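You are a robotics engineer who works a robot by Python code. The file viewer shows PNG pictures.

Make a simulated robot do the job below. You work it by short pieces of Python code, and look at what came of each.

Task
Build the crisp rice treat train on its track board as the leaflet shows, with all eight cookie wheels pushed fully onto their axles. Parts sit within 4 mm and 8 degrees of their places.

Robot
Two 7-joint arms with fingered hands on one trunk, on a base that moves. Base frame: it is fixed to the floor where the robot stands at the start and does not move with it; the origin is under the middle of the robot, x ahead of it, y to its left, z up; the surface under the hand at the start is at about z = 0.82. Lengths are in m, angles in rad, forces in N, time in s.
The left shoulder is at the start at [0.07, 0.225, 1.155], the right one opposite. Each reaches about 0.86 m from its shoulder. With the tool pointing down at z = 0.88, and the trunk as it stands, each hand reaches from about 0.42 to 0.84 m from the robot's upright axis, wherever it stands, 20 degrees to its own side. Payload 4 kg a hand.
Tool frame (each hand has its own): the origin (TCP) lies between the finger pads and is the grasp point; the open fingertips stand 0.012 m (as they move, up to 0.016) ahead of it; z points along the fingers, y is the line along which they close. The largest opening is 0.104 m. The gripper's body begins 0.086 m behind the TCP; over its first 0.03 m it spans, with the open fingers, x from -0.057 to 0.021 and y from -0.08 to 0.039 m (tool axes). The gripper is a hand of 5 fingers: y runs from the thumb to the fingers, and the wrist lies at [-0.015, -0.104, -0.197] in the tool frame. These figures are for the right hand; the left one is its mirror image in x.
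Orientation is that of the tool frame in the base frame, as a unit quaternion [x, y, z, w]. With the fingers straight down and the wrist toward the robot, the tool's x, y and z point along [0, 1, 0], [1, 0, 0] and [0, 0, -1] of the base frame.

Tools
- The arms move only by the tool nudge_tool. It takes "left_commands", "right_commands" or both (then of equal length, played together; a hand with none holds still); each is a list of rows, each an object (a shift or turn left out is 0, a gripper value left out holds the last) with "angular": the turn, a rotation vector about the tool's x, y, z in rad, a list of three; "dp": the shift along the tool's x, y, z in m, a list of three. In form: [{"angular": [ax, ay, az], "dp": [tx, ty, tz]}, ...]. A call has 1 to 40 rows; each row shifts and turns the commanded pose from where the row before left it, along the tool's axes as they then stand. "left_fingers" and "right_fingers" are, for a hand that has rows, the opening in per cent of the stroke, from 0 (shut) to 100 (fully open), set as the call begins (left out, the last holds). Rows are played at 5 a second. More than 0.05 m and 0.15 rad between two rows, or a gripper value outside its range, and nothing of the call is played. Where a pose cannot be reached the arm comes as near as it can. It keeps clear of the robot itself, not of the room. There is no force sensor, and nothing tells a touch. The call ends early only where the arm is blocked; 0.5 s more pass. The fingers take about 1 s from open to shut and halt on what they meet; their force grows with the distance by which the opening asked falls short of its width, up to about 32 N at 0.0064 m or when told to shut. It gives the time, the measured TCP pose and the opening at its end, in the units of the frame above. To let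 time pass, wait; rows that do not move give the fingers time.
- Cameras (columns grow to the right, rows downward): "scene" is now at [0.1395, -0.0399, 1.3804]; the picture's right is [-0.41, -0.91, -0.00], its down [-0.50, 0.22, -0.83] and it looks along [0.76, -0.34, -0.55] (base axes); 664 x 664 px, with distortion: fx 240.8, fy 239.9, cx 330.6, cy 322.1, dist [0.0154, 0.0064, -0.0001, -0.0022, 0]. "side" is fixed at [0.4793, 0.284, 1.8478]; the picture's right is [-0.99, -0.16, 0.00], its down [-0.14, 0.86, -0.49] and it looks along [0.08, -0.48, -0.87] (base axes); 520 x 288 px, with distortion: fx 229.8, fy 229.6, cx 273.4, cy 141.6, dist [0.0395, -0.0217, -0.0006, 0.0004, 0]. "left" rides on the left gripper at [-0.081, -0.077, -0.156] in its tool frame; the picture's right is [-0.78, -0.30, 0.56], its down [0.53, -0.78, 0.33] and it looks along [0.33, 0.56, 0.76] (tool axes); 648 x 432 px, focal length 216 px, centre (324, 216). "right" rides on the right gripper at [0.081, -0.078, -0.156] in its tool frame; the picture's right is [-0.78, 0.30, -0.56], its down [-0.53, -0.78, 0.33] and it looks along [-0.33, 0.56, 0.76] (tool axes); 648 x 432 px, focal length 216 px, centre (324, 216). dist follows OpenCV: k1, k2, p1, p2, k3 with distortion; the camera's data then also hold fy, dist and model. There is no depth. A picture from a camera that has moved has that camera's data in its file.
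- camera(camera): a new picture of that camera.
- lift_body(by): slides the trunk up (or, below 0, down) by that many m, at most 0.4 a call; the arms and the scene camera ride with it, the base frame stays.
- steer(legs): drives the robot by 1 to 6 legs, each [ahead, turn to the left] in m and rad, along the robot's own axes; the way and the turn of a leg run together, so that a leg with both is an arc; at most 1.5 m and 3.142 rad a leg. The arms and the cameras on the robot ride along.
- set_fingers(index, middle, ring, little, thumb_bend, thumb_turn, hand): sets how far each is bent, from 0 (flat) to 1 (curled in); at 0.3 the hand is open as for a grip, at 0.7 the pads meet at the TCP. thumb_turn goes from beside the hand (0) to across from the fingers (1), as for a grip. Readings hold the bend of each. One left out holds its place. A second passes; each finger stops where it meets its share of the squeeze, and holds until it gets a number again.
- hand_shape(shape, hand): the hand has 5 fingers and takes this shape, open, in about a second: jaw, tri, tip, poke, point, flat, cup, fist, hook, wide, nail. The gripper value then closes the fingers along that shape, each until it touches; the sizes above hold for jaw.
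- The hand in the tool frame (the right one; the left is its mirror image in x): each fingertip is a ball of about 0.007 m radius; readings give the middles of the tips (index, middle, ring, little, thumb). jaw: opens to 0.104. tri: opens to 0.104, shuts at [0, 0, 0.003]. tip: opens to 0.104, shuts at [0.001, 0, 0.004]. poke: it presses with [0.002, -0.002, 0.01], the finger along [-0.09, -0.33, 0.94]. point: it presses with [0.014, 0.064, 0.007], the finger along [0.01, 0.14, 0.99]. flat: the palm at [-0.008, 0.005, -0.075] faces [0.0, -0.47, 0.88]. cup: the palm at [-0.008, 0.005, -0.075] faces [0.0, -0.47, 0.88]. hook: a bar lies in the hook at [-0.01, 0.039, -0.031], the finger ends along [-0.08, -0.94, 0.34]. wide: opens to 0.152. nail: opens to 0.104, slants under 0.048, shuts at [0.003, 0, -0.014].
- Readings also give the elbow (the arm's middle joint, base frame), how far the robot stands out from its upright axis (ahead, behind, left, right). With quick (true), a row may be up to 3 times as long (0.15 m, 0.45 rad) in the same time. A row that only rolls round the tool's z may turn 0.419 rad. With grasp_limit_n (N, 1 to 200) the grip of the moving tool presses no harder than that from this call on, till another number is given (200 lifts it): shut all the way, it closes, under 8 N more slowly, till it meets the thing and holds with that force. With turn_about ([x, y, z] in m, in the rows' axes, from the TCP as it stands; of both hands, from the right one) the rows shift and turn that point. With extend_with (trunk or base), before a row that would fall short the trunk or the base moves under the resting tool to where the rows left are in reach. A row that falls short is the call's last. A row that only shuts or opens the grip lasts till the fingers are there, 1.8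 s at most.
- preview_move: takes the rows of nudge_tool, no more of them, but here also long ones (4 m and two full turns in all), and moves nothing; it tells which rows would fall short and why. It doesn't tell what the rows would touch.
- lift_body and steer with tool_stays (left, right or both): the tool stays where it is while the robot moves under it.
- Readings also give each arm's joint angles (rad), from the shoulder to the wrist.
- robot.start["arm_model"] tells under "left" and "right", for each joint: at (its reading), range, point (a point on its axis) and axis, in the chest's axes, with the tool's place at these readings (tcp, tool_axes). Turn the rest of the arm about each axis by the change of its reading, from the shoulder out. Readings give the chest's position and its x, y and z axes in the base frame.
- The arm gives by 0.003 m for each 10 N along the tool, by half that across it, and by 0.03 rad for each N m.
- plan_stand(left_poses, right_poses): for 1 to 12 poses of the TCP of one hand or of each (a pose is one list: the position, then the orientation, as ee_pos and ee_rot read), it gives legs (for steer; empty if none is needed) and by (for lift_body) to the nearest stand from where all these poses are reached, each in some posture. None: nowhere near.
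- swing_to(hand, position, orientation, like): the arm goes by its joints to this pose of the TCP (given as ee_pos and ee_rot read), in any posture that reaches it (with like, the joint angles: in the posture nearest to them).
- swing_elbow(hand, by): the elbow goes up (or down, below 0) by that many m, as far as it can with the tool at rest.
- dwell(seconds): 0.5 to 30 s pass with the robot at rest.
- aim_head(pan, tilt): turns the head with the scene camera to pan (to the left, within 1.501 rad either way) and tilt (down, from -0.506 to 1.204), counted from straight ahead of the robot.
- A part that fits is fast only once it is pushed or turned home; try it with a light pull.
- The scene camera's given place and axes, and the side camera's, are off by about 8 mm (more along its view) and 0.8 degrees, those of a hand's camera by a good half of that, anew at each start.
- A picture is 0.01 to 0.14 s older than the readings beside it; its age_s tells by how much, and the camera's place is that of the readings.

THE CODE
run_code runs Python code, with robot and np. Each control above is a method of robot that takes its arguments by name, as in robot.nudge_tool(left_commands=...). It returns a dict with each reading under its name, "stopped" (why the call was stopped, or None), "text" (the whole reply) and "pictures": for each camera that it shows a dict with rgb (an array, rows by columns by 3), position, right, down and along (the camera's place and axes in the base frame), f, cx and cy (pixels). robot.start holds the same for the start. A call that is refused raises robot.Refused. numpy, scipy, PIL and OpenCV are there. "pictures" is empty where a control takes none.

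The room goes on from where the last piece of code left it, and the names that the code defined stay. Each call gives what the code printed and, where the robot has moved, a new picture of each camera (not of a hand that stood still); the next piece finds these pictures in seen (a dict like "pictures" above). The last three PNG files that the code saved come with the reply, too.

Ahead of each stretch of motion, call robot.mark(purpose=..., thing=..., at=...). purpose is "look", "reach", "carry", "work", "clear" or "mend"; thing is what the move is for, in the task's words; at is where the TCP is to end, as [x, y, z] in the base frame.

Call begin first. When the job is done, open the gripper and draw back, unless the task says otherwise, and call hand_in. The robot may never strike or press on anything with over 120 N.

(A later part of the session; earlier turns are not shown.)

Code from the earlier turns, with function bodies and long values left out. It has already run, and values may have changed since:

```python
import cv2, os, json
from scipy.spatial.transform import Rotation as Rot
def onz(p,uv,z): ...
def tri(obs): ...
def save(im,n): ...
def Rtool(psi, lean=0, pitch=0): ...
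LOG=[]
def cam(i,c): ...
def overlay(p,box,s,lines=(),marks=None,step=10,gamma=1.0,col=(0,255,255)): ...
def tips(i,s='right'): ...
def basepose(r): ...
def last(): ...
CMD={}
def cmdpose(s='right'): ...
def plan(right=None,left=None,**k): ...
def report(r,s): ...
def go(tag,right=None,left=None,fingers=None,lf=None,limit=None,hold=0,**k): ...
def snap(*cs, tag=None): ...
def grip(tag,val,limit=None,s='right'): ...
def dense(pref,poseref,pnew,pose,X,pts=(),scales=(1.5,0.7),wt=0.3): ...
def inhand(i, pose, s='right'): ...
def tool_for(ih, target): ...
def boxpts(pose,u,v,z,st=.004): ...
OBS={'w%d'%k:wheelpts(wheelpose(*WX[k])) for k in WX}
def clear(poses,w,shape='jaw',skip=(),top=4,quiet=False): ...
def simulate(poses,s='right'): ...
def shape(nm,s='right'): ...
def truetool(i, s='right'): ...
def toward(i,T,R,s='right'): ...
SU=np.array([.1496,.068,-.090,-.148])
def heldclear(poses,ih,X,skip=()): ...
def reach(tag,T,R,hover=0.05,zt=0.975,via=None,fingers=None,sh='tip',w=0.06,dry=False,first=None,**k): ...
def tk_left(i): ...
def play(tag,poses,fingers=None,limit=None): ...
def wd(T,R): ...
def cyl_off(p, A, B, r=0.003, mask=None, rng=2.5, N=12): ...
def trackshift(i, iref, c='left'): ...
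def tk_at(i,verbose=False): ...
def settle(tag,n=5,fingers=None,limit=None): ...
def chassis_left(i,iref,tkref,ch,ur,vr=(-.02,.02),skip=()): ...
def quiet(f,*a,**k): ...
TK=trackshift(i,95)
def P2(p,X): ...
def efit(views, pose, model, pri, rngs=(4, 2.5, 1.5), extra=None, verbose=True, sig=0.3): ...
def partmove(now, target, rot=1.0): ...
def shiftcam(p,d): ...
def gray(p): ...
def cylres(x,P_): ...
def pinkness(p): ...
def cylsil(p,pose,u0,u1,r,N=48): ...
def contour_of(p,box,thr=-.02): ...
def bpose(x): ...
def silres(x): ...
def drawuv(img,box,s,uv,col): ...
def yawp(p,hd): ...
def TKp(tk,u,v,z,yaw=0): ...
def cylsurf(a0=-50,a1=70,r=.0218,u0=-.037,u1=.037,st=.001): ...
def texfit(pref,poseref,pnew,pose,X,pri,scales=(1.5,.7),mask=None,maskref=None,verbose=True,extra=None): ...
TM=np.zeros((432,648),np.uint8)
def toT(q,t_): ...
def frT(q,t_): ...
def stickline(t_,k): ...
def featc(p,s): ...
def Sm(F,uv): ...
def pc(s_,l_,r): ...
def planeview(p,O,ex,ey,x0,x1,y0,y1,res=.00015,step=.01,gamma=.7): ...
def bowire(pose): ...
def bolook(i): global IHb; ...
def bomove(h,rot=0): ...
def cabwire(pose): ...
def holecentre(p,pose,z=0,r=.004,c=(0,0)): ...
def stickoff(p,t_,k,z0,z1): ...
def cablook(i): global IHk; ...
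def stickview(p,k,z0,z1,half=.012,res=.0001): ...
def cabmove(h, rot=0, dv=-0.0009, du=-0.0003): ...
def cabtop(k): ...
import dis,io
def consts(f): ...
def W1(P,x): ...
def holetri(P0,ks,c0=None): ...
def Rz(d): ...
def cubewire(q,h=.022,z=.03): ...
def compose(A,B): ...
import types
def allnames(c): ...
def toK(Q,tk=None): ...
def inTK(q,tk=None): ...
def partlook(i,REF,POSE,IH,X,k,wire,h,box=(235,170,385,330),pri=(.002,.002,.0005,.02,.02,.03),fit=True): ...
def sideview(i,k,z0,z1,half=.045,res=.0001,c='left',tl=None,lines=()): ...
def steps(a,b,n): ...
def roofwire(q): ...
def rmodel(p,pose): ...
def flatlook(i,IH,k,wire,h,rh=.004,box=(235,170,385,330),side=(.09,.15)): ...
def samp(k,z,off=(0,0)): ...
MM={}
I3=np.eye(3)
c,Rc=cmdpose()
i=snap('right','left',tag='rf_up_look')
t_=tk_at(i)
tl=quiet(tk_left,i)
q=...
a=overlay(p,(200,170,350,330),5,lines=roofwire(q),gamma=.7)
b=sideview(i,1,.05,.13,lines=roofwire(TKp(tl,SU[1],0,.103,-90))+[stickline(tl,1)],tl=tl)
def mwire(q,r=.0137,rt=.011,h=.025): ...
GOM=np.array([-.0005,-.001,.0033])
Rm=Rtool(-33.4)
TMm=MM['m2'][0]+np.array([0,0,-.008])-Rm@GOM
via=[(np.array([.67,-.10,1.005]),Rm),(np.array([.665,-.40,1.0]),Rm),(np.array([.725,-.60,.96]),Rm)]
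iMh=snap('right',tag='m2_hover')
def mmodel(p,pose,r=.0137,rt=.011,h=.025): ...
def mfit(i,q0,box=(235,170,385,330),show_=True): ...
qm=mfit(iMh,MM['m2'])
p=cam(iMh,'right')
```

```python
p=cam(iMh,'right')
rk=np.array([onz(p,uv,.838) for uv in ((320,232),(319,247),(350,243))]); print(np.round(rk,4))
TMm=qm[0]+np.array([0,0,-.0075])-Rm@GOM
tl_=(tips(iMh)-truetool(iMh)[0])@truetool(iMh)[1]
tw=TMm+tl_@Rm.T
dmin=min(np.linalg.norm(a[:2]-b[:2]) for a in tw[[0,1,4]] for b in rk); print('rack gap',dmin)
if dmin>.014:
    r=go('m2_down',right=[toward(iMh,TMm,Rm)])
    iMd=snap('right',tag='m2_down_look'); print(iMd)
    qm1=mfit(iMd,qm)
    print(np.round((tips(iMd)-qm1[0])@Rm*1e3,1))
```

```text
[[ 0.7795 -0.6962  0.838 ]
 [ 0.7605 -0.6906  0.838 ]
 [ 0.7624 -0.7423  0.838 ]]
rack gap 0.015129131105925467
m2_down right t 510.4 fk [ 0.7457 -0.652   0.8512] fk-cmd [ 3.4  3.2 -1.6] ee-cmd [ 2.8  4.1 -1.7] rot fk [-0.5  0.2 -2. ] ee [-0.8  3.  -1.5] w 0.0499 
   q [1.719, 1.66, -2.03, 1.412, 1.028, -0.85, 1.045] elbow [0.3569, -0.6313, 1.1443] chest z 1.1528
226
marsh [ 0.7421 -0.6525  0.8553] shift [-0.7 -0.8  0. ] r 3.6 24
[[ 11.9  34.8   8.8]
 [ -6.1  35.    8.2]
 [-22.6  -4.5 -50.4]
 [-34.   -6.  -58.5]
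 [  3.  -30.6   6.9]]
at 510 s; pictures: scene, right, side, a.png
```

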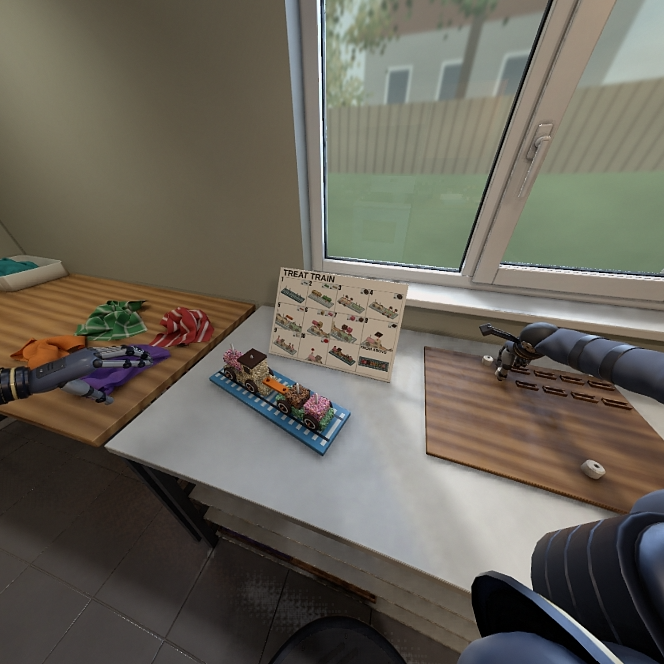

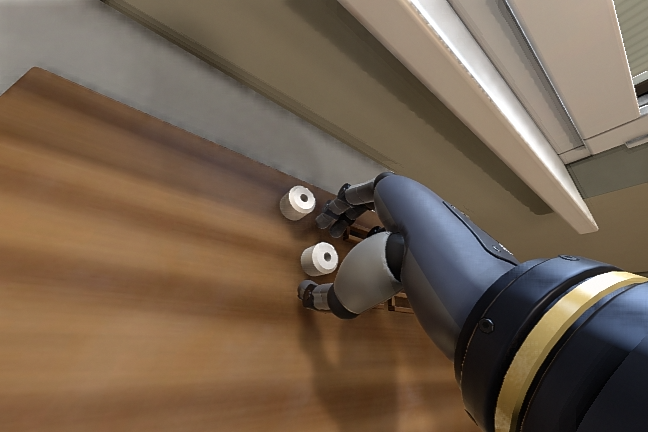

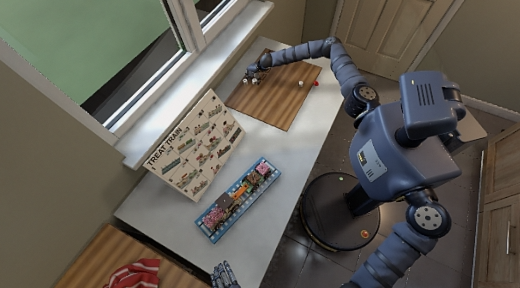

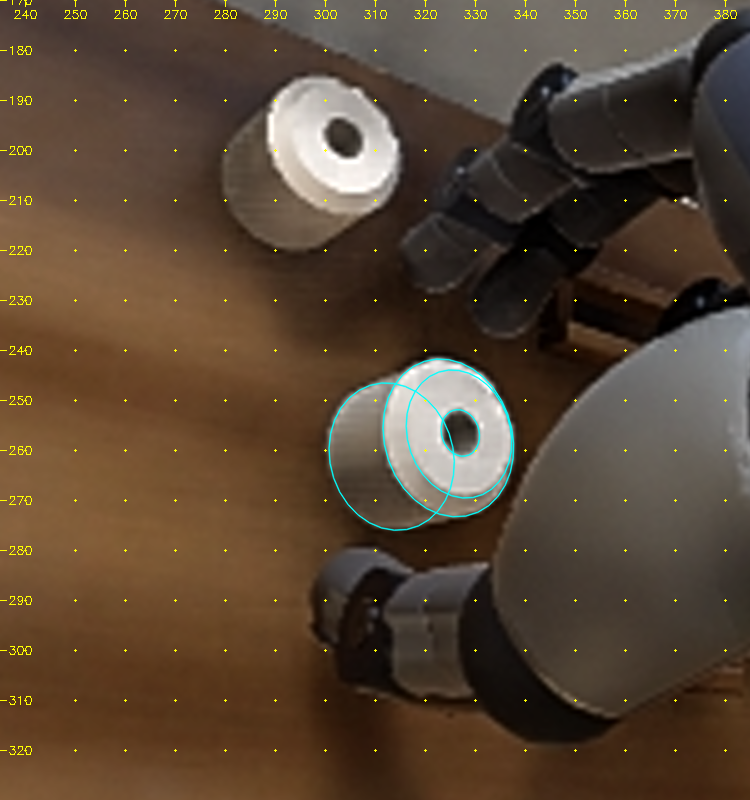

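```python
c,Rc=cmdpose()
r=play('m2_trim',[(c+Rm@np.array([-.0027,-.0017,0]),Rc)])
c,Rc=cmdpose()
r=play('m2_grip',[(c,Rc)]*6,fingers=0,limit=10)
iMg=snap('right',tag='m2_grip_look'); print(iMg)
qm2=mfit(iMg,qm1)
print(np.round((tips(iMg)-qm2[0])@Rm*1e3,1))
IHm=inhand(iMg,qm2); print(IHm[0])
```

```text
m2_trim right t 510.9 fk [ 0.743  -0.6544  0.8508] fk-cmd [ 3.7  2.3 -2.1] ee-cmd [ 4.1  2.3 -1.6] rot fk [-1.7 -0.1 -1.8] ee [-0.8  3.  -1.5] w 0.0499 
   q [1.717, 1.669, -2.028, 1.417, 1.025, -0.848, 1.042] elbow [0.3552, -0.6318, 1.1403] chest z 1.1528
m2_grip right t 513.6 fk [ 0.7419 -0.654   0.8509] fk-cmd [ 2.4  2.4 -1.9] ee-cmd [ 3.5  2.1 -1.6] rot fk [-0.8  1.8 -3.1] ee [0.2 1.3 0.3] w 0.0175 
   q [1.717, 1.672, -2.026, 1.421, 1.025, -0.852, 1.042] elbow [0.3546, -0.6363, 1.1422] chest z 1.1528
228
marsh [ 0.741  -0.6518  0.8553] shift [-1.1  0.7  0. ] r 3.7 24
[[  7.3  16.5   8.5]
 [-10.5  16.    7.3]
 [-25.8  -4.6 -56.4]
 [-36.9  -4.8 -63.2]
 [ -3.3 -18.8   7.2]]
[ 0.0013 -0.002  -0.0044]
at 514 s; pictures: scene, right, side, a.png
```

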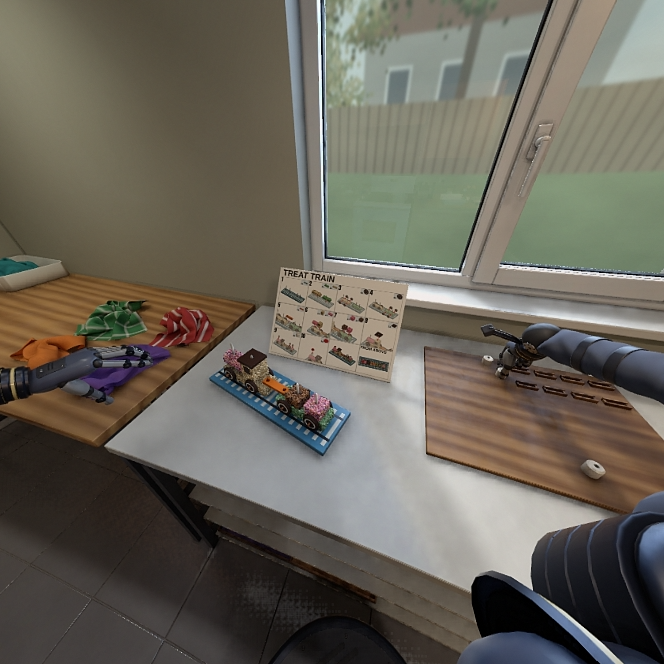

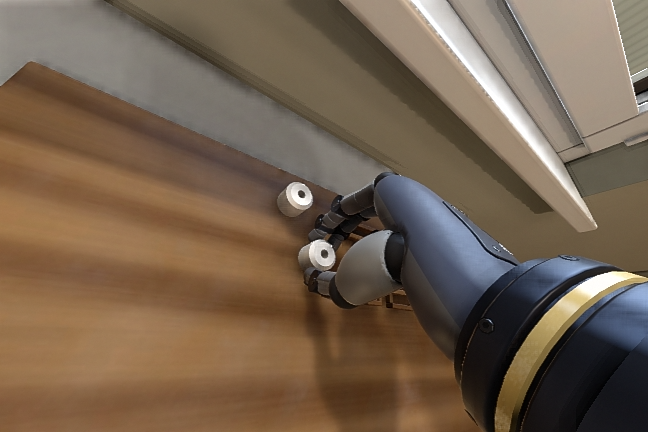

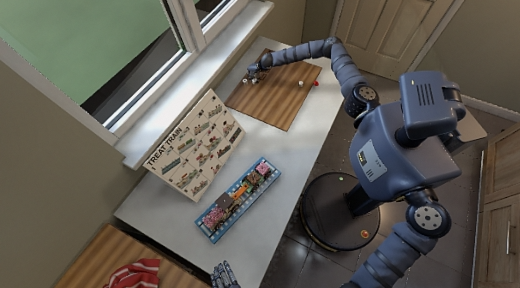

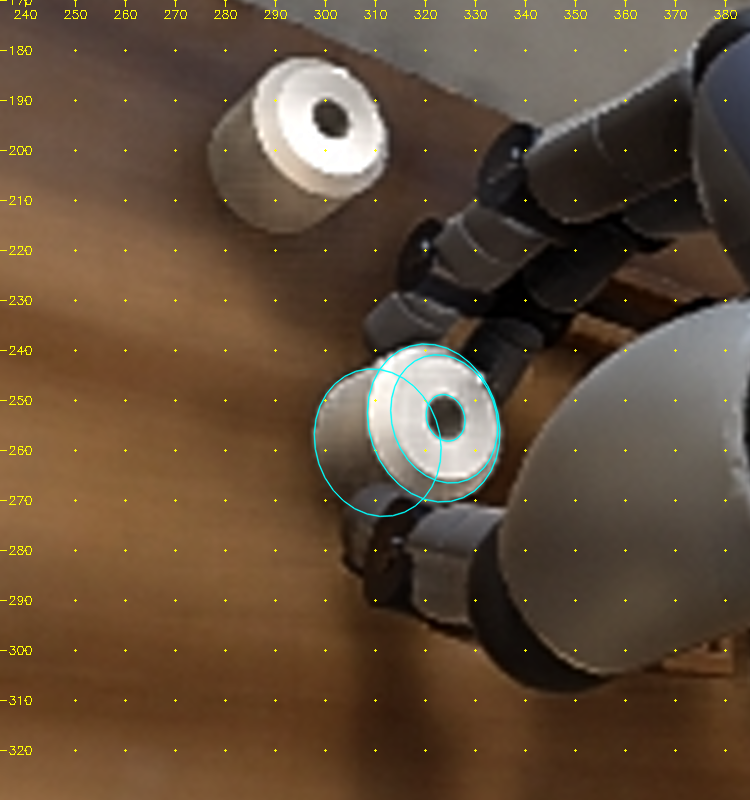

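```python
def mtarget(t_,k,z,yaw=0,du=0,dv=0): return (W1(t_,[SU[k]+du,dv,z]),Rz(yaw))
Tt,Rt=tool_for(IHm,mtarget(TK,2,.097+.012+.025))
c,Rc=cmdpose(); Th=Tt-np.array([.004,.0015,-.002])
wp=[(c+np.array([0,0,.05]),Rc),(np.array([.715,-.59,.96]),Rt),(np.array([.655,-.38,1.0]),Rt),(Th+np.array([.002,-.035,.025]),Rt),(Th,Rt)]
OBS.pop('m2',None)
P_=plan(right=wp,blend=.03)['right']; print(len(P_))
Xm=np.array([[.0137*np.cos(a),.0137*np.sin(a),z] for a in np.arange(0,6.28,.785) for z in (-.025,0)])
m=clear(P_[1:],.028,'tri'); heldclear(P_[2:],IHm,Xm); simulate(P_)
robot.mark(purpose='carry',thing='marshmallow',at=[float(x) for x in tool_for(IHm,mtarget(TK,2,.088))[0]])
r=go('m2_carry',right=wp,blend=.03)
iMc=snap('right','left',tag='m2_over'); print(iMc)
def mlook(i,IH,k,side=(.06,.15),wire=mwire,h=.025,refit=True):
    p=cam(i,'right'); q=compose(truetool(i),IH)
    hc=holecentre(p,q); print('hole shift in part',np.round(hc[0]*1e3,1),round(hc[1]*1e3,1),hc[2])
    if refit and hc[2]>=18: q=(q[0]+q[1]@np.r_[hc[0],0],q[1])
    t_=tk_at(i)
    top=toK(q[0],t_); bot=toK(q[0]+q[1]@np.array([0,0,-h]),t_)
    print('hole top',np.round((top-[SU[k],0,0])*1e3,1),'bottom',np.round((bot-[SU[k],0,0])*1e3,1))
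    a=overlay(p,(235,170,385,330),5,lines=wire(q)+[stickline(t_,k)],gamma=.9)
    tl=quiet(tk_left,i); ql=compose(tl,(toK(q[0],t_),t_[1].T@q[1]))
    b=sideview(i,k,side[0],side[1],lines=wire(ql)+[stickline(tl,k)],tl=tl,half=.04)
    hh=max(len(a),len(b)); pad=lambda m:np.vstack([m,np.zeros((hh-len(m),)+m.shape[1:],m.dtype)])
    save(np.hstack([pad(a),pad(b)]),'a.png')
    return q,t_,tl
qn,tn,tl=mlook(iMc,IHm,2)
```

```text
18
clear mm [('s2', 26.3, 2), ('m1', 37.0, 2), ('s3', 46.5, 14), ('brown_on', 56.0, 2)]
held clear mm [('s2', 15.4), ('s3', 36.1), ('brown_on', 48.0), ('pink_on', 51.7)]
ik err 0.0000 margin 0.09 [ 1.92  0.37 -1.97  1.77  1.39 -1.7   2.34] elbow z 1.25
m2_carry right t 517.8 fk [ 0.6226 -0.0495  0.9659] fk-cmd [3.2 0.9 0.1] ee-cmd [ 3.1  1.5 -2. ] rot fk [ 5.  -1.3 -1.5] ee [ 4.5  1.3 -1.1] w 0.0175 
   q [1.852, 0.396, -1.883, 1.766, 1.323, -1.77, 2.314] elbow [0.5544, -0.3045, 1.2333] chest z 1.1528
229
hole shift in part [-0.1  0.3] 3.7 24
hole top [ -1.4   0.7 135. ] bottom [ -1.3   0.8 110. ]
ex in track [-0.82  0.58 -0.  ]
at 518 s; pictures: scene, right, side, a.png
```

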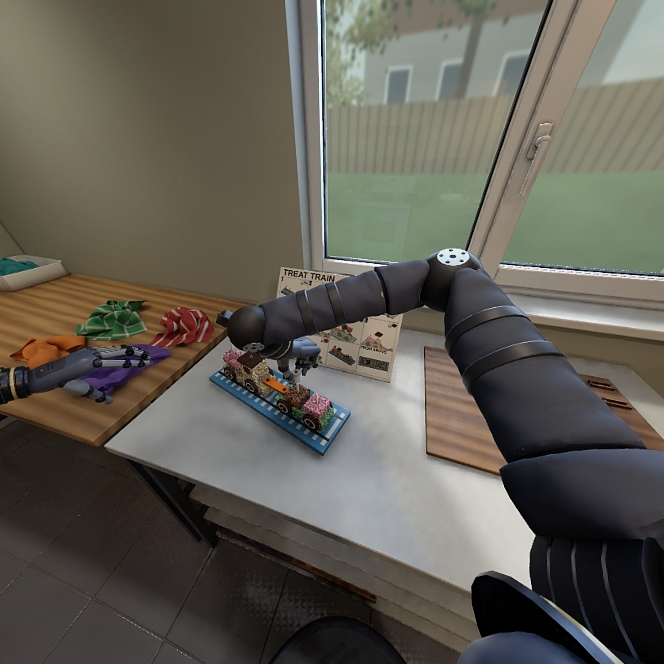

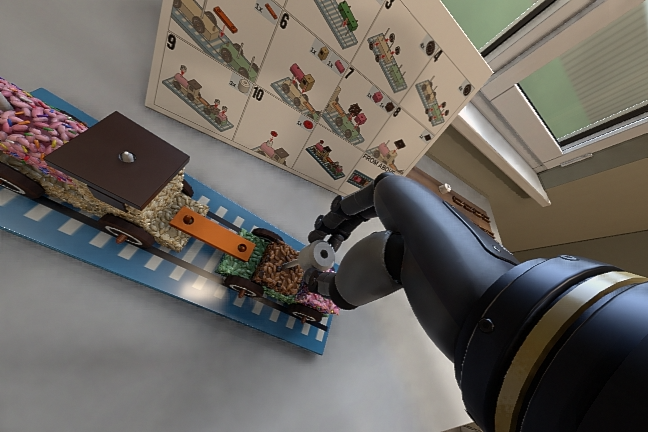

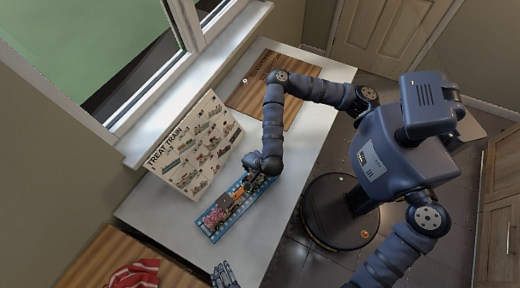

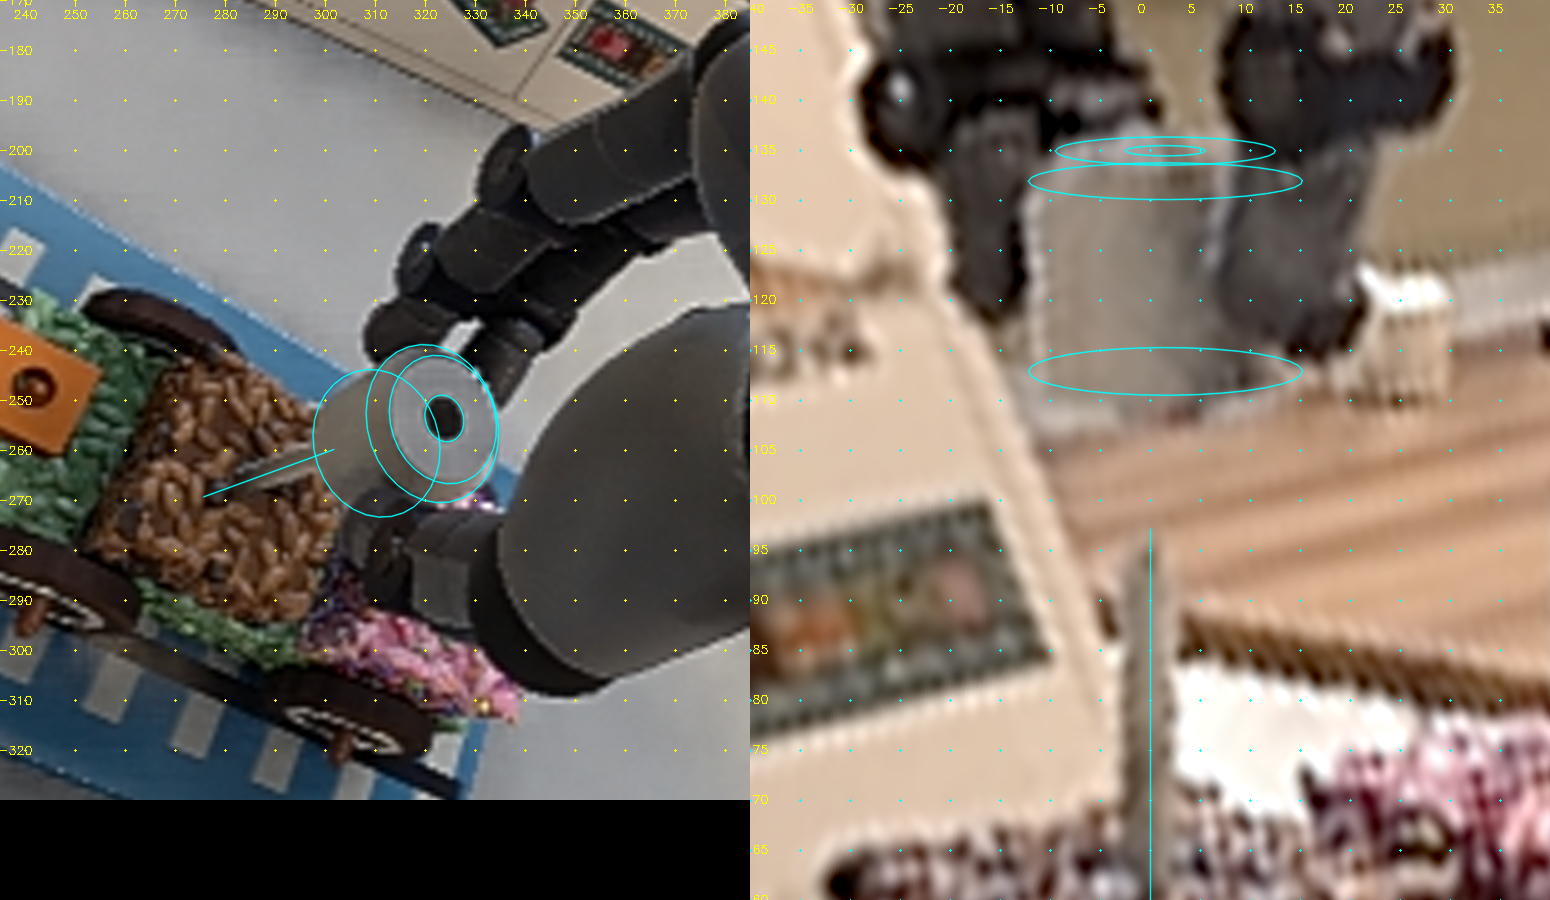

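```python
def keep(q,t_,k,z,du=0,dv=0): 
    yaw=np.degrees(np.arctan2(q[1][1,0],q[1][0,0])); return (W1(t_,[SU[k]+du,dv,z]),Rz(yaw))
a=partmove(qn,keep(qn,tn,2,.127)); b=partmove(qn,keep(qn,tn,2,.110)); c_=partmove(qn,keep(qn,tn,2,.0885))
r=play('m2_in',[a]+steps(a,b,3)+steps(b,(c_[0]+np.array([0,0,.003]),c_[1]),3)+[c_])
i=snap('right','left',tag='m2_in_look'); print(i)
qn,tn,tl=mlook(i,IHm,2,side=(.04,.12),refit=False)
print(np.round(toK(tips(i),tn)*1e3,1))
```

```text
Traceback (most recent call last):
  File "code338", line 4, in <module>
    r=play('m2_in',[a]+steps(a,b,3)+steps(b,(c_[0]+np.array([0,0,.003]),c_[1]),3)+[c_])
  File "code70", line 11, in play
    b,Rb=basepose(last()); r=keep(robot.nudge_tool(**a),tag); CMD['right']=(Rb.T@(poses[-1][0]-b),Rb.T@poses[-1][1]); r['seen']={}; r['cmd']={s:cmdpose(s) for s in CMD}; report(r,'right'); return r
                             ~~~~^^^^^^^^^^^^^^^^^^^^^^^^^^^
TypeError: keep() missing 2 required positional arguments: 'k' and 'z'
at 520 s; pictures: scene, right, side
```

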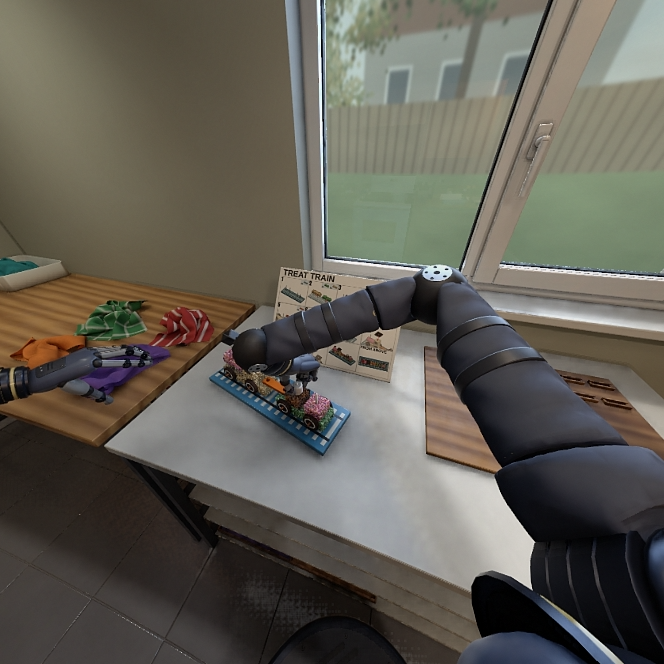

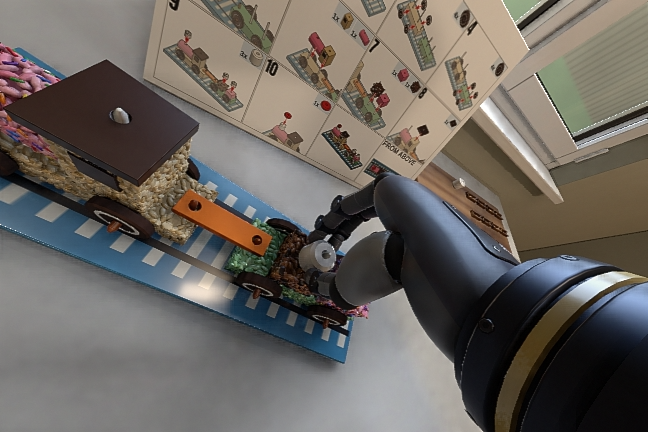

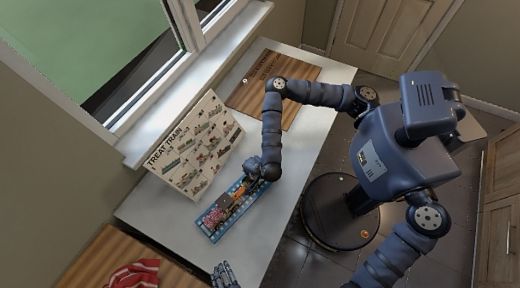

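```python
stay=keep
mine=['keep','steps','mlook','mtarget','mfit','mwire','mmodel','sideview','flatlook','rmodel','roofwire','samp','best','loc','lo','hi','MM','I3','Xm','TMm','TF','Rf','Rm','first','via','partlook','toK','GOM','GOF','rk','tw','zs','cc','ln','LNR']
for n,f in list(globals().items()):
    if isinstance(f,types.FunctionType) and f.__code__.co_filename.startswith('code') and int(f.__code__.co_filename[4:])<283:
        u=allnames(f.__code__)&set(mine)
        if u: print(n,f.__code__.co_filename,u)
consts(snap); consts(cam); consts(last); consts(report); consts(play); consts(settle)
rr=robot.camera(camera='right'); print(list(rr.keys()))
```

```text
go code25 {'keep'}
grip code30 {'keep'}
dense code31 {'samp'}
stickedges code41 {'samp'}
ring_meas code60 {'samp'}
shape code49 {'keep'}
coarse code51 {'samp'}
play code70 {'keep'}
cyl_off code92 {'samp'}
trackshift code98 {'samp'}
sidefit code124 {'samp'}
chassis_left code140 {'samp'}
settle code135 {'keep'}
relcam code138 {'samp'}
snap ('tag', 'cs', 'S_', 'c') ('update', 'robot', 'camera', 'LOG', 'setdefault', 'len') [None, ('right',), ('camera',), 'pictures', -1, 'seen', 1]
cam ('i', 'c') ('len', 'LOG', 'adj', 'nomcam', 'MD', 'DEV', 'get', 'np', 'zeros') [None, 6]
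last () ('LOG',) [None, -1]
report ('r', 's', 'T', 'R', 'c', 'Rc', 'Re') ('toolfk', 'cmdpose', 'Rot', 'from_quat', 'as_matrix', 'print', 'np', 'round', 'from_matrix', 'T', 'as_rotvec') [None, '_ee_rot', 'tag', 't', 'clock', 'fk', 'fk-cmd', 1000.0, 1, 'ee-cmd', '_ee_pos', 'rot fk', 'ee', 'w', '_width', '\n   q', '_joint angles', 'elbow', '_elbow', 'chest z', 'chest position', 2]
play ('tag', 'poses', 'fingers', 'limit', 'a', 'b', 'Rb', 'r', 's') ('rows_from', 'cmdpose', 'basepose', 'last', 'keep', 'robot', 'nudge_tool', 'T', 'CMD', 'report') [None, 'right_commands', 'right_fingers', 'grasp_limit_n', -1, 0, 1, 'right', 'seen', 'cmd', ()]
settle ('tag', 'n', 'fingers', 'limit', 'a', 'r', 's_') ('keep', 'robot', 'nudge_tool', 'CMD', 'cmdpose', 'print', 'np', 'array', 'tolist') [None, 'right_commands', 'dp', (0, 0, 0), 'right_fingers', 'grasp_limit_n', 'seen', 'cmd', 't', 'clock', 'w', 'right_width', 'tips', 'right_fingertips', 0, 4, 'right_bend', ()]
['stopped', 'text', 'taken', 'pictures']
at 520 s; pictures: none, as the robot has not moved
```

```python
def keep(r,tag=None):
    r['tag']=tag; LOG.append(r); return r
def showcalls(f,name,n=14):
    def rec(c):
        ins=list(dis.get_instructions(c))
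        for j,x in enumerate(ins):
            if x.argval==name and x.opname.startswith('LOAD_GLOBAL'):
                print(f.__name__,[ (y.opname[:9],y.argrepr) for y in ins[j:j+n]])
        for k in c.co_consts:
            if hasattr(k,'co_code'): rec(k)
    rec(f.__code__)
for f in (trackshift,chassis_left,dense,cyl_off): showcalls(f,'samp',12)
for f in (go,shape,grip,settle): showcalls(f,'keep',16)
b_,Rb_=basepose(last()); CMD['right']=(Rb_.T@(c_[0]-b_),Rb_.T@c_[1])
r=keep(robot.dwell(seconds=0.5),'m2_in'); r['seen']={}; r['cmd']={s:cmdpose(s) for s in CMD}; report(r,'right')
i=snap('right','left',tag='m2_in_look'); print(i)
qn,tn,tl=mlook(i,IHm,2,side=(.04,.12),refit=False)
print(np.round(toK(tips(i),tn)*1e3,1))
```

```text
trackshift [('LOAD_GLOB', 'samp + NULL'), ('LOAD_GLOB', 'feat + NULL'), ('LOAD_FAST', 'pr, s1'), ('CALL', ''), ('LOAD_GLOB', 'proj + NULL'), ('LOAD_FAST', 'pr'), ('LOAD_GLOB', 'W_ + NULL'), ('LOAD_GLOB', 'TK'), ('LOAD_DERE', 'X'), ('CALL', ''), ('CALL', ''), ('CALL', '')]
trackshift [('LOAD_GLOB', 'samp + NULL'), ('LOAD_DERE', 'F'), ('LOAD_GLOB', 'proj + NULL'), ('LOAD_DERE', 'pn'), ('LOAD_GLOB', 'W_ + NULL'), ('LOAD_DERE', 'P_'), ('PUSH_NULL', ''), ('LOAD_FAST', 'd'), ('CALL', ''), ('LOAD_DERE', 'X'), ('CALL', ''), ('CALL', '')]
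trackshift [('LOAD_GLOB', 'samp + NULL'), ('LOAD_DERE', 'F'), ('LOAD_GLOB', 'proj + NULL'), ('LOAD_DERE', 'pn'), ('LOAD_GLOB', 'W_ + NULL'), ('LOAD_DERE', 'P_'), ('PUSH_NULL', ''), ('LOAD_FAST', 'd'), ('CALL', ''), ('LOAD_DERE', 'X'), ('CALL', ''), ('CALL', '')]
chassis_left [('LOAD_GLOB', 'samp + NULL'), ('LOAD_GLOB', 'feat + NULL'), ('LOAD_FAST', 'pr, s1'), ('CALL', ''), ('LOAD_GLOB', 'proj + NULL'), ('LOAD_FAST', 'pr'), ('LOAD_GLOB', 'W_ + NULL'), ('LOAD_GLOB', 'inTK + NULL'), ('LOAD_DERE', 'ch'), ('LOAD_FAST', 'tkref'), ('CALL', ''), ('LOAD_DERE', 'X')]
chassis_left [('LOAD_GLOB', 'samp + NULL'), ('LOAD_DERE', 'F'), ('LOAD_GLOB', 'proj + NULL'), ('LOAD_DERE', 'pn'), ('LOAD_GLOB', 'W_ + NULL'), ('LOAD_DERE', 'P_'), ('PUSH_NULL', ''), ('LOAD_FAST', 'd'), ('CALL', ''), ('LOAD_DERE', 'X'), ('CALL', ''), ('CALL', '')]
chassis_left [('LOAD_GLOB', 'samp + NULL'), ('LOAD_DERE', 'F'), ('LOAD_GLOB', 'proj + NULL'), ('LOAD_DERE', 'pn'), ('LOAD_GLOB', 'W_ + NULL'), ('LOAD_DERE', 'P_'), ('PUSH_NULL', ''), ('LOAD_FAST', 'd'), ('CALL', ''), ('LOAD_DERE', 'X'), ('CALL', ''), ('CALL', '')]
dense [('LOAD_GLOB', 'samp + NULL'), ('LOAD_GLOB', 'feat + NULL'), ('LOAD_FAST', 'pref, s1'), ('CALL', ''), ('LOAD_GLOB', 'proj + NULL'), ('LOAD_FAST', 'pref'), ('LOAD_GLOB', 'W_ + NULL'), ('LOAD_FAST', 'poseref'), ('LOAD_DERE', 'X'), ('CALL', ''), ('CALL', ''), ('CALL', '')]
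dense [('LOAD_GLOB', 'samp + NULL'), ('LOAD_DERE', 'F'), ('LOAD_GLOB', 'proj + NULL'), ('LOAD_DERE', 'pnew'), ('LOAD_GLOB', 'W_ + NULL'), ('LOAD_DERE', 'pose'), ('LOAD_DERE', 'X'), ('CALL', ''), ('CALL', ''), ('CALL', ''), ('STORE_FAS', 'b'), ('LOAD_GLOB', 'print + NULL')]
dense [('LOAD_GLOB', 'samp + NULL'), ('LOAD_DERE', 'F'), ('LOAD_GLOB', 'proj + NULL'), ('LOAD_DERE', 'pnew'), ('LOAD_GLOB', 'W_ + NULL'), ('LOAD_FAST', 'q'), ('LOAD_DERE', 'X'), ('CALL', ''), ('CALL', ''), ('CALL', ''), ('LOAD_DERE', 'a'), ('BINARY_OP', '-')]
cyl_off [('LOAD_GLOB', 'samp + NULL'), ('LOAD_DERE', 'red'), ('LOAD_FAST', 'Q'), ('LOAD_CONS', '0.7'), ('LOAD_DERE', 'n'), ('LOAD_DERE', 'ok'), ('BINARY_SU', ''), ('BINARY_OP', '*'), ('BINARY_OP', '-'), ('LOAD_CONS', '3'), ('CALL', ''), ('LOAD_GLOB', 'samp + NULL')]
cyl_off [('LOAD_GLOB', 'samp + NULL'), ('LOAD_DERE', 'red'), ('LOAD_FAST', 'Q'), ('LOAD_CONS', '0.7'), ('LOAD_DERE', 'n'), ('LOAD_DERE', 'ok'), ('BINARY_SU', ''), ('BINARY_OP', '*'), ('BINARY_OP', '+'), ('LOAD_CONS', '3'), ('CALL', ''), ('BINARY_OP', '-')]
go [('LOAD_GLOB', 'keep + NULL'), ('LOAD_GLOB', 'robot'), ('LOAD_ATTR', 'nudge_tool'), ('PUSH_NULL', ''), ('LOAD_CONS', '()'), ('BUILD_MAP', ''), ('LOAD_FAST', 'args'), ('DICT_MERG', ''), ('CALL_FUNC', ''), ('LOAD_FAST', 'tag'), ('CALL', ''), ('STORE_FAS', 'r'), ('LOAD_FAST', 'pl'), ('LOAD_ATTR', 'items + NULL|self'), ('CALL', ''), ('GET_ITER', '')]
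shape [('LOAD_GLOB', 'keep + NULL'), ('LOAD_GLOB', 'robot'), ('LOAD_ATTR', 'hand_shape + NULL|self'), ('LOAD_FAST', 'nm, s'), ('LOAD_CONS', "('shape', 'hand')"), ('CALL_KW', ''), ('LOAD_CONS', "'shape '"), ('LOAD_FAST', 'nm'), ('BINARY_OP', '+'), ('CALL', ''), ('STORE_FAS', 'r'), ('BUILD_MAP', ''), ('LOAD_FAST', 'r'), ('LOAD_CONS', "'seen'"), ('STORE_SUB', ''), ('LOAD_GLOB', 'CMD')]
grip [('LOAD_GLOB', 'keep + NULL'), ('LOAD_GLOB', 'robot'), ('LOAD_ATTR', 'nudge_tool'), ('PUSH_NULL', ''), ('LOAD_CONS', '()'), ('BUILD_MAP', ''), ('LOAD_FAST', 'a'), ('DICT_MERG', ''), ('CALL_FUNC', ''), ('LOAD_FAST', 'tag'), ('CALL', ''), ('STORE_FAS', 'r'), ('BUILD_MAP', ''), ('LOAD_FAST', 'r'), ('LOAD_CONS', "'seen'"), ('STORE_SUB', '')]
settle [('LOAD_GLOB', 'keep + NULL'), ('LOAD_GLOB', 'robot'), ('LOAD_ATTR', 'nudge_tool'), ('PUSH_NULL', ''), ('LOAD_CONS', '()'), ('BUILD_MAP', ''), ('LOAD_FAST', 'a'), ('DICT_MERG', ''), ('CALL_FUNC', ''), ('LOAD_FAST', 'tag'), ('CALL', ''), ('STORE_FAS', 'r'), ('BUILD_MAP', ''), ('LOAD_FAST', 'r'), ('LOAD_CONS', "'seen'"), ('STORE_SUB', '')]
m2_in right t 520.2 fk [ 0.6244 -0.0477  0.9193] fk-cmd [3.7 1.9 0. ] ee-cmd [ 4.9  1.4 -1.7] rot fk [-0.2 -1.5 -0.2] ee [ 0.7 -4.7  1.6] w 0.018 
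   q [1.765, 0.374, -1.923, 1.742, 1.25, -1.728, 2.347] elbow [0.5567, -0.3004, 1.2059] chest z 1.1528
230
hole shift in part [-0.6 -0.9] 3.8 24
hole top [ 1.8 -0.5 89.4] bottom [ 1.6 -0.5 64.4]
ex in track [-0.82  0.58 -0.  ]
[[ -80.5  -14.1   80.9]
 [ -98.8  -16.5   82.2]
 [-113.9    1.6  150.4]
 [-125.4    2.8  155.3]
 [ -91.6   18.3   82.2]]
at 520 s; pictures: scene, side, a.png
```

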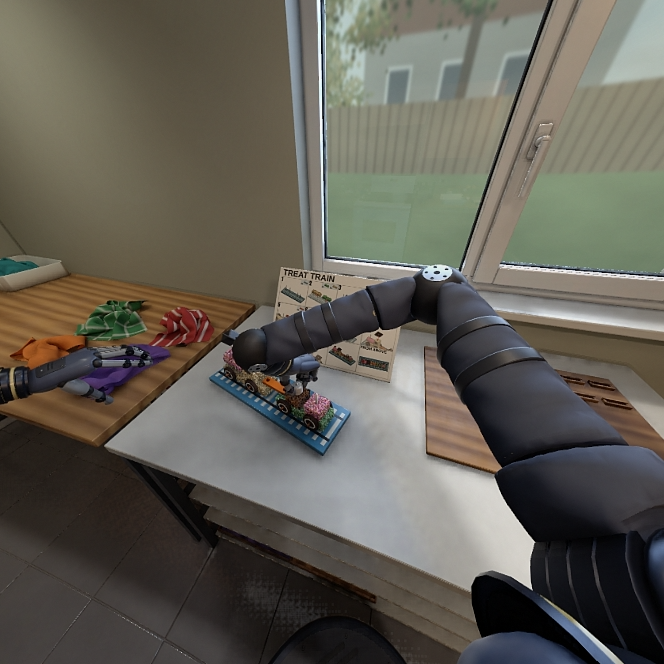

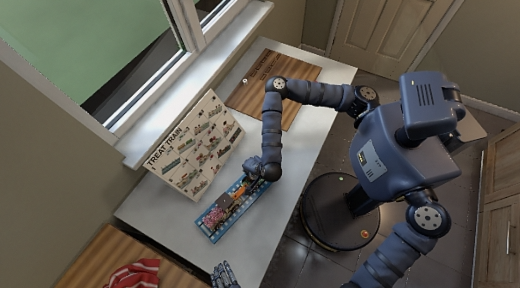

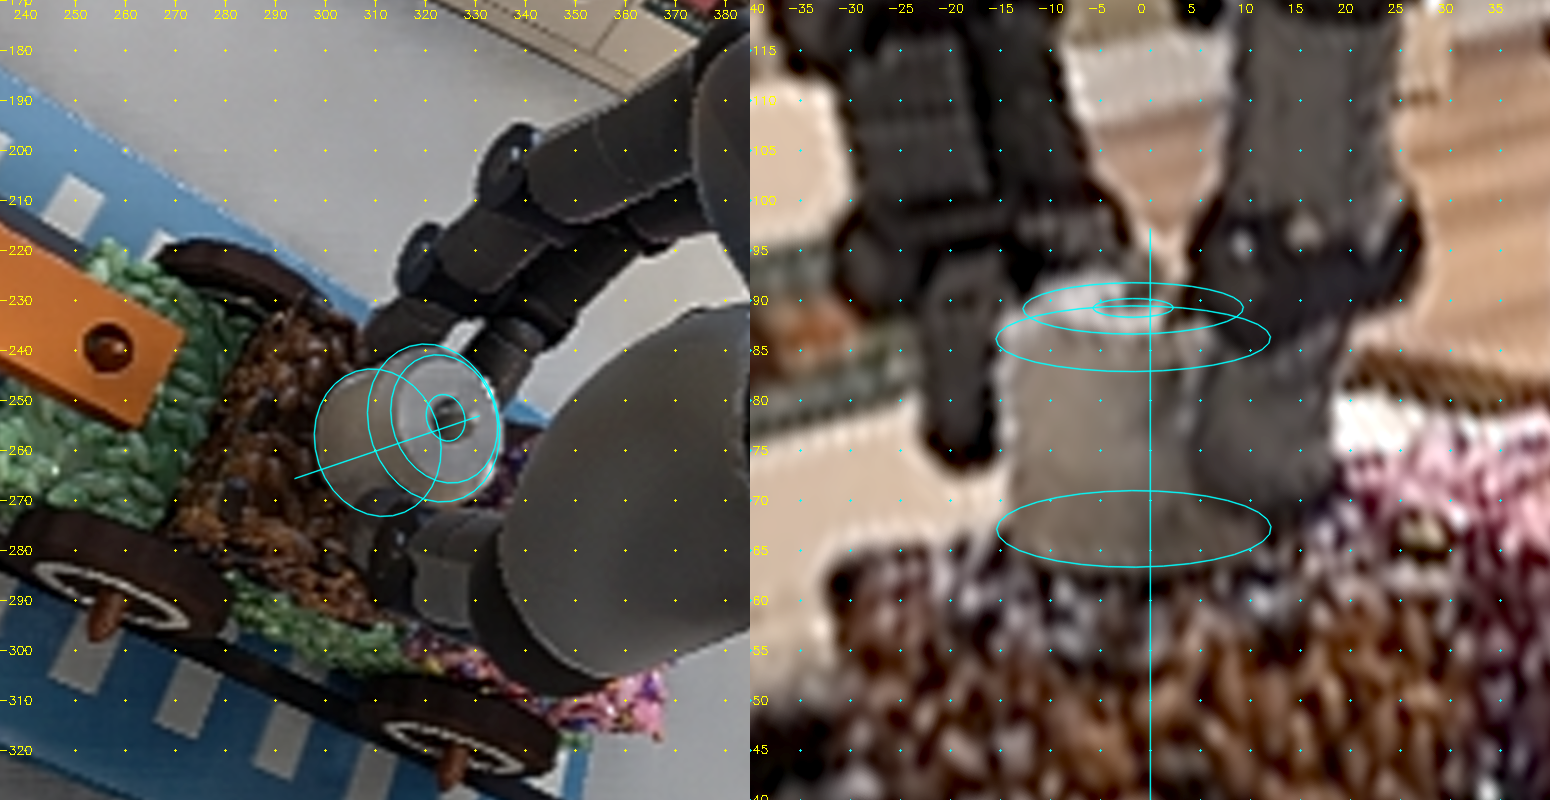

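```python
from scipy.ndimage import map_coordinates
def samp(F,uv,order=1):
    uv=np.asarray(uv); co=[uv[...,1],uv[...,0]]
    if F.ndim==2: return map_coordinates(F,co,order=order,mode='nearest')
    return np.stack([map_coordinates(F[...,j],co,order=order,mode='nearest') for j in range(F.shape[2])],-1)
c,Rc=cmdpose()
robot.mark(purpose='clear',thing='marshmallow',at=[float(c[0]),float(c[1]),float(c[2]+.06)])
r=settle('m2_open',7,fingers=48)
i=snap('right','left',tag='m2_open_look'); print(i)
t_=tk_at(i); tl=quiet(tk_left,i)
print(np.round(toK(tips(i),t_)*1e3,1))
try: trackshift(i,98)
except Exception as e: print('ts',e)
a=overlay(cam(i,'right'),(235,170,385,330),5,lines=mwire(mtarget(t_,2,.0885)),gamma=.9)
b=sideview(i,2,.04,.12,lines=mwire(mtarget(tl,2,.0885)),tl=tl,half=.04)
save(np.hstack([a,b]),'a.png')
# next: m1 to stick 0
OBS['m_on2']=boxpts(TKp(TK,SU[2],0,0,0),(-.014,.014),(-.014,.014),(.063,.089))
for psi in (0,15,30,45,56.6):
    R=Rtool(psi); T=W1(TK,[SU[0],0,.1025-.0078])-R@GOM
    print(psi,'wd',round(wd(T,R),3),round(wd(T+np.array([0,0,.055]),R),3),end=' '); clear([(T+np.array([0,0,h]),R) for h in (0,.02)],.05,'tri',skip=('s0',))
for psi in (-45,-33,-15,0,15,30):
    R=Rtool(psi); T=MM['m1'][0]+np.array([0,0,-.0075])-R@GOM; print('m1',psi,round(wd(T,R),3),end=' '); clear([(T,R)],.05,'tri',skip=('m1',))
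```

```text
m2_open t 523.3 w 0.0499 tips [[0.0088, 0.0322, 0.0036], [0.0003, -0.0332, 0.0028]] [0.51, 0.51, 0.95, 0.96, 0.51, 1.0]
231
[[ -81.2  -34.    80.7]
 [ -99.1  -32.4   81.5]
 [-113.7    4.9  140.5]
 [-124.6    6.   146.8]
 [ -89.4   31.5   81.7]]
board du 0.0 dv 0.1 mm yaw 0.01 deg ncc 0.95
ex in track [-0.82  0.58 -0.  ]
0 wd 0.626 0.627 clear mm [('boiler_on', 13.6, 2), ('roof_on', 27.9, 14), ('cab_on', 33.0, 14), ('on_eF1', 39.9, 14)]
15 wd 0.612 0.613 clear mm [('boiler_on', 10.4, 2), ('roof_on', 21.4, 14), ('cab_on', 26.9, 14), ('on_eF1', 41.3, 14)]
30 wd 0.606 0.606 clear mm [('boiler_on', 8.8, 2), ('roof_on', 16.5, 14), ('cab_on', 22.2, 14), ('s1', 40.5, 13)]
45 wd 0.607 0.608 clear mm [('boiler_on', 8.2, 14), ('roof_on', 13.6, 14), ('cab_on', 19.5, 14), ('s1', 35.3, 13)]
56.6 wd 0.614 0.614 clear mm [('boiler_on', 7.6, 14), ('roof_on', 12.9, 14), ('cab_on', 18.8, 14), ('s1', 33.9, 13)]
m1 -45 0.552 clear mm [('leaflet', 153.2, 22), ('m3', 256.4, 21)]
m1 -33 0.551 clear mm [('leaflet', 165.1, 22), ('m3', 248.1, 21)]
m1 -15 0.56 clear mm [('leaflet', 195.0, 22), ('m3', 240.1, 21)]
m1 0 0.575 clear mm [('leaflet', 224.3, 22), ('m3', 238.5, 21)]
m1 15 0.596 clear mm [('m3', 243.3, 21), ('leaflet', 254.7, 22)]
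m1 30 0.621 clear mm [('m3', 240.4, 22), ('leaflet', 279.0, 15)]
at 523 s; pictures: scene, right, side, a.png
```

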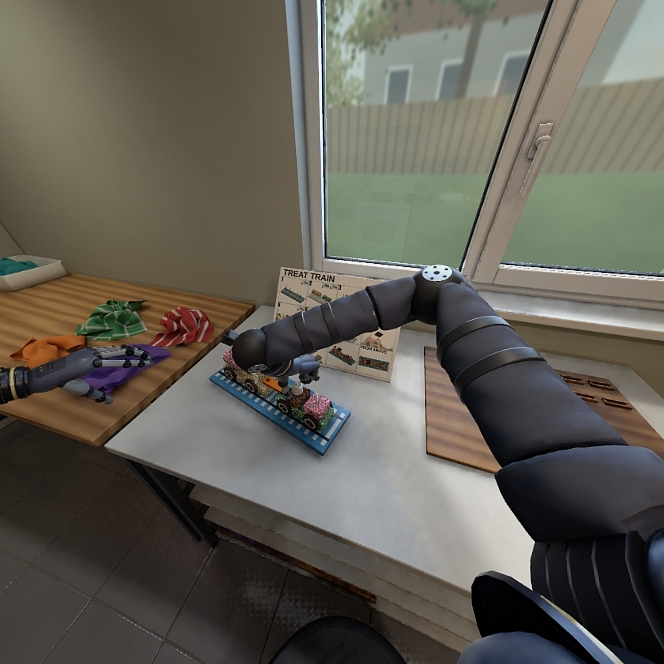

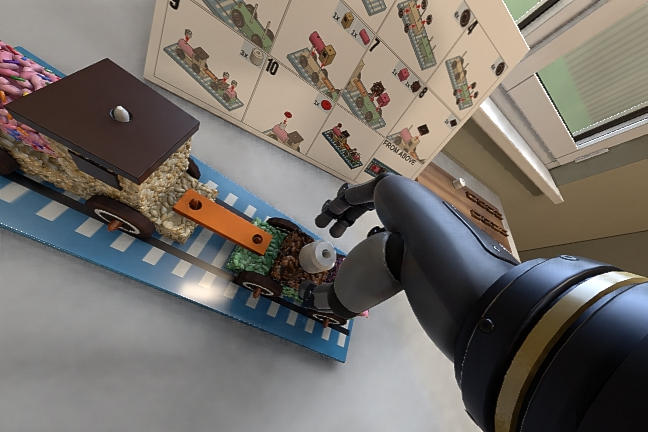

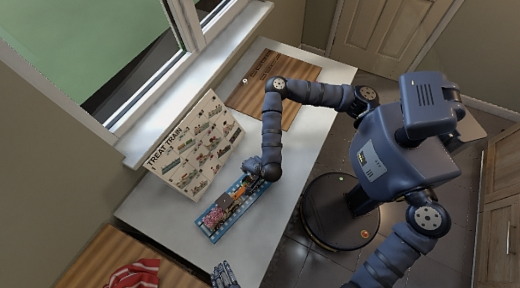

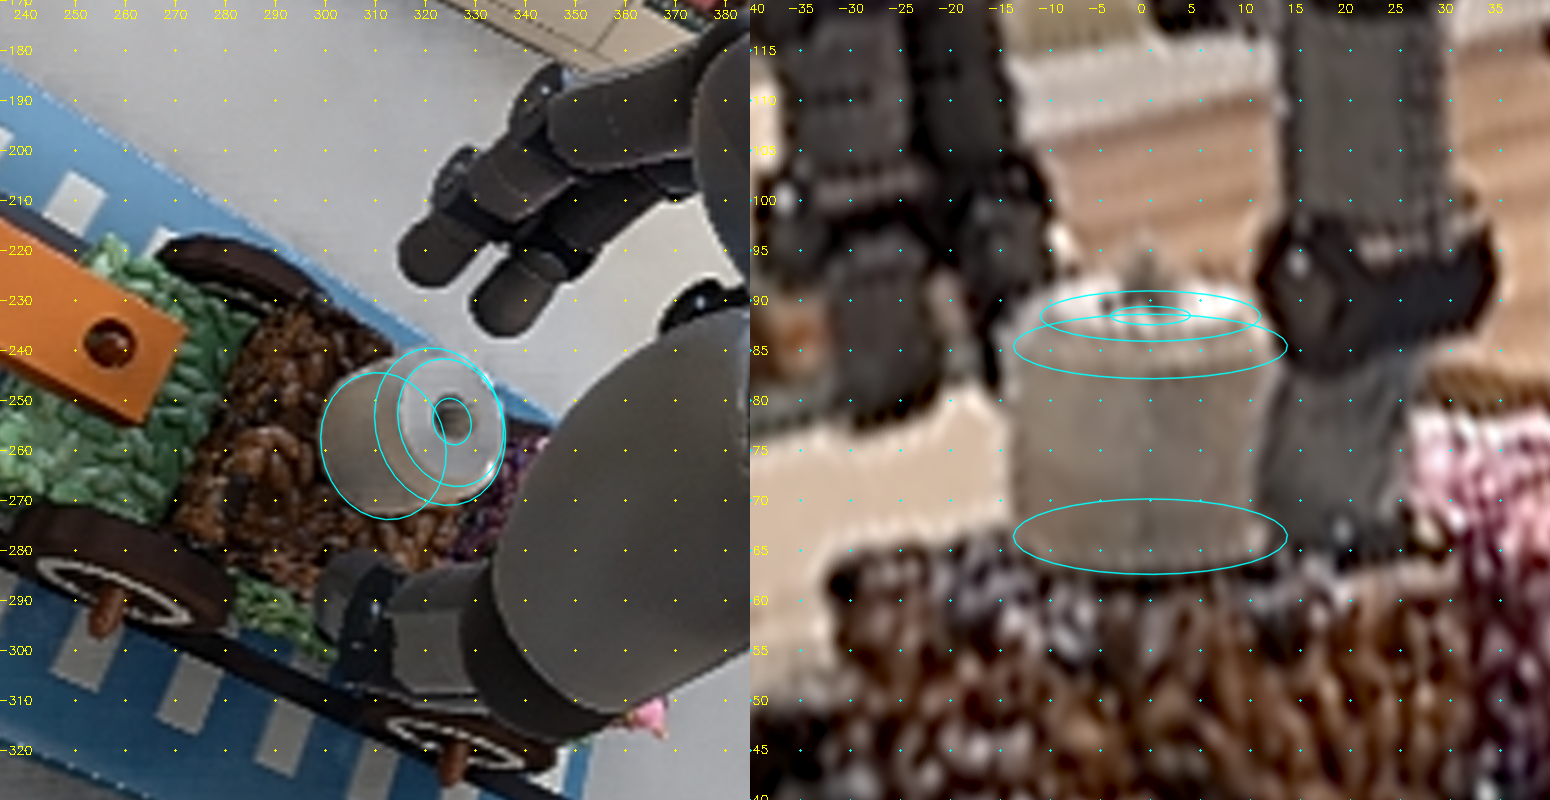

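```python
print(tri([(cam(163,'right'),(484.5,107)),(cam(192,'right'),(453,81)),(cam(200,'right'),(452,79)),(cam(225,'right'),(565,232)),(cam(226,'right'),(598,228))]))
print(tri([(cam(163,'right'),(474,117.5)),(cam(192,'right'),(441,97)),(cam(200,'right'),(441,89)),(cam(225,'right'),(556,237)),(cam(226,'right'),(588,233))]))
# sill edge direction from second view points
p=cam(225,'right'); 
for z in (.9,.92,.94,.96): print(z,np.round(onz(p,(400,122),z),3),np.round(onz(p,(250,22),z),3))
```

```text
(array([ 0.7206, -1.2084,  0.9783]), [array([-0.04, -0.45]), array([-0.19,  2.25]), array([-0.94, -1.19]), array([0.26, 0.97]), array([ 1.28, -0.92])])
(array([ 0.7147, -1.2095,  0.958 ]), [array([ 0.69, -1.37]), array([ 2.14, -1.78]), array([ 1.4 , -0.11]), array([-2.55,  1.27]), array([-2.76, -0.06])])
0.9 [ 0.953 -0.861  0.9  ] [ 1.009 -0.611  0.9  ]
0.92 [ 0.923 -0.82   0.92 ] [ 0.972 -0.602  0.92 ]
0.94 [ 0.894 -0.779  0.94 ] [ 0.935 -0.593  0.94 ]
0.96 [ 0.864 -0.739  0.96 ] [ 0.899 -0.584  0.96 ]
at 523 s; pictures: none, as the robot has not moved
```

```python
A_=np.array([.715,-1.21]); B_=np.array([.895,-.63]); d_=(B_-A_)/np.linalg.norm(B_-A_)
OBS['sill']=np.array([np.r_[B_+d_*s,z] for s in np.arange(-.25,.2501,.006) for z in (.958,.968,.978)])
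Rm=Rtool(-10); TMm=MM['m1'][0]+np.array([-.0006,0,-.0075])-Rm@GOM
c,Rc=cmdpose()
via=[(np.array([.63,-.17,1.0]),Rtool(-30)),(np.array([.665,-.42,.995]),Rtool(-19)),(np.array([.755,-.60,.945]),Rm)]
clear([(TMm+np.array([0,0,h]),Rm) for h in (0,.02,.04,.05,.06,.08)],.052,'tri',skip=('m1',))
reach('m1_reach',TMm-np.array([.003,.002,-.002]),Rm,hover=.045,first=[(c+np.array([0,0,.045]),Rc)],via=via,sh='tri',w=.052,dry=True)
```

```text
clear mm [('sill', 35.8, 3), ('leaflet', 205.3, 22), ('m3', 238.5, 21)]
19 rows
clear mm [('m_on2', 25.6, 14), ('s2', 26.6, 14), ('m1', 33.6, 2), ('s3', 38.0, 14)]
ik err 0.0000 margin 0.27 [ 1.19  1.57 -1.38  1.17  1.48 -0.76  0.27] elbow z 1.15
not played
at 523 s; pictures: none, as the robot has not moved
```

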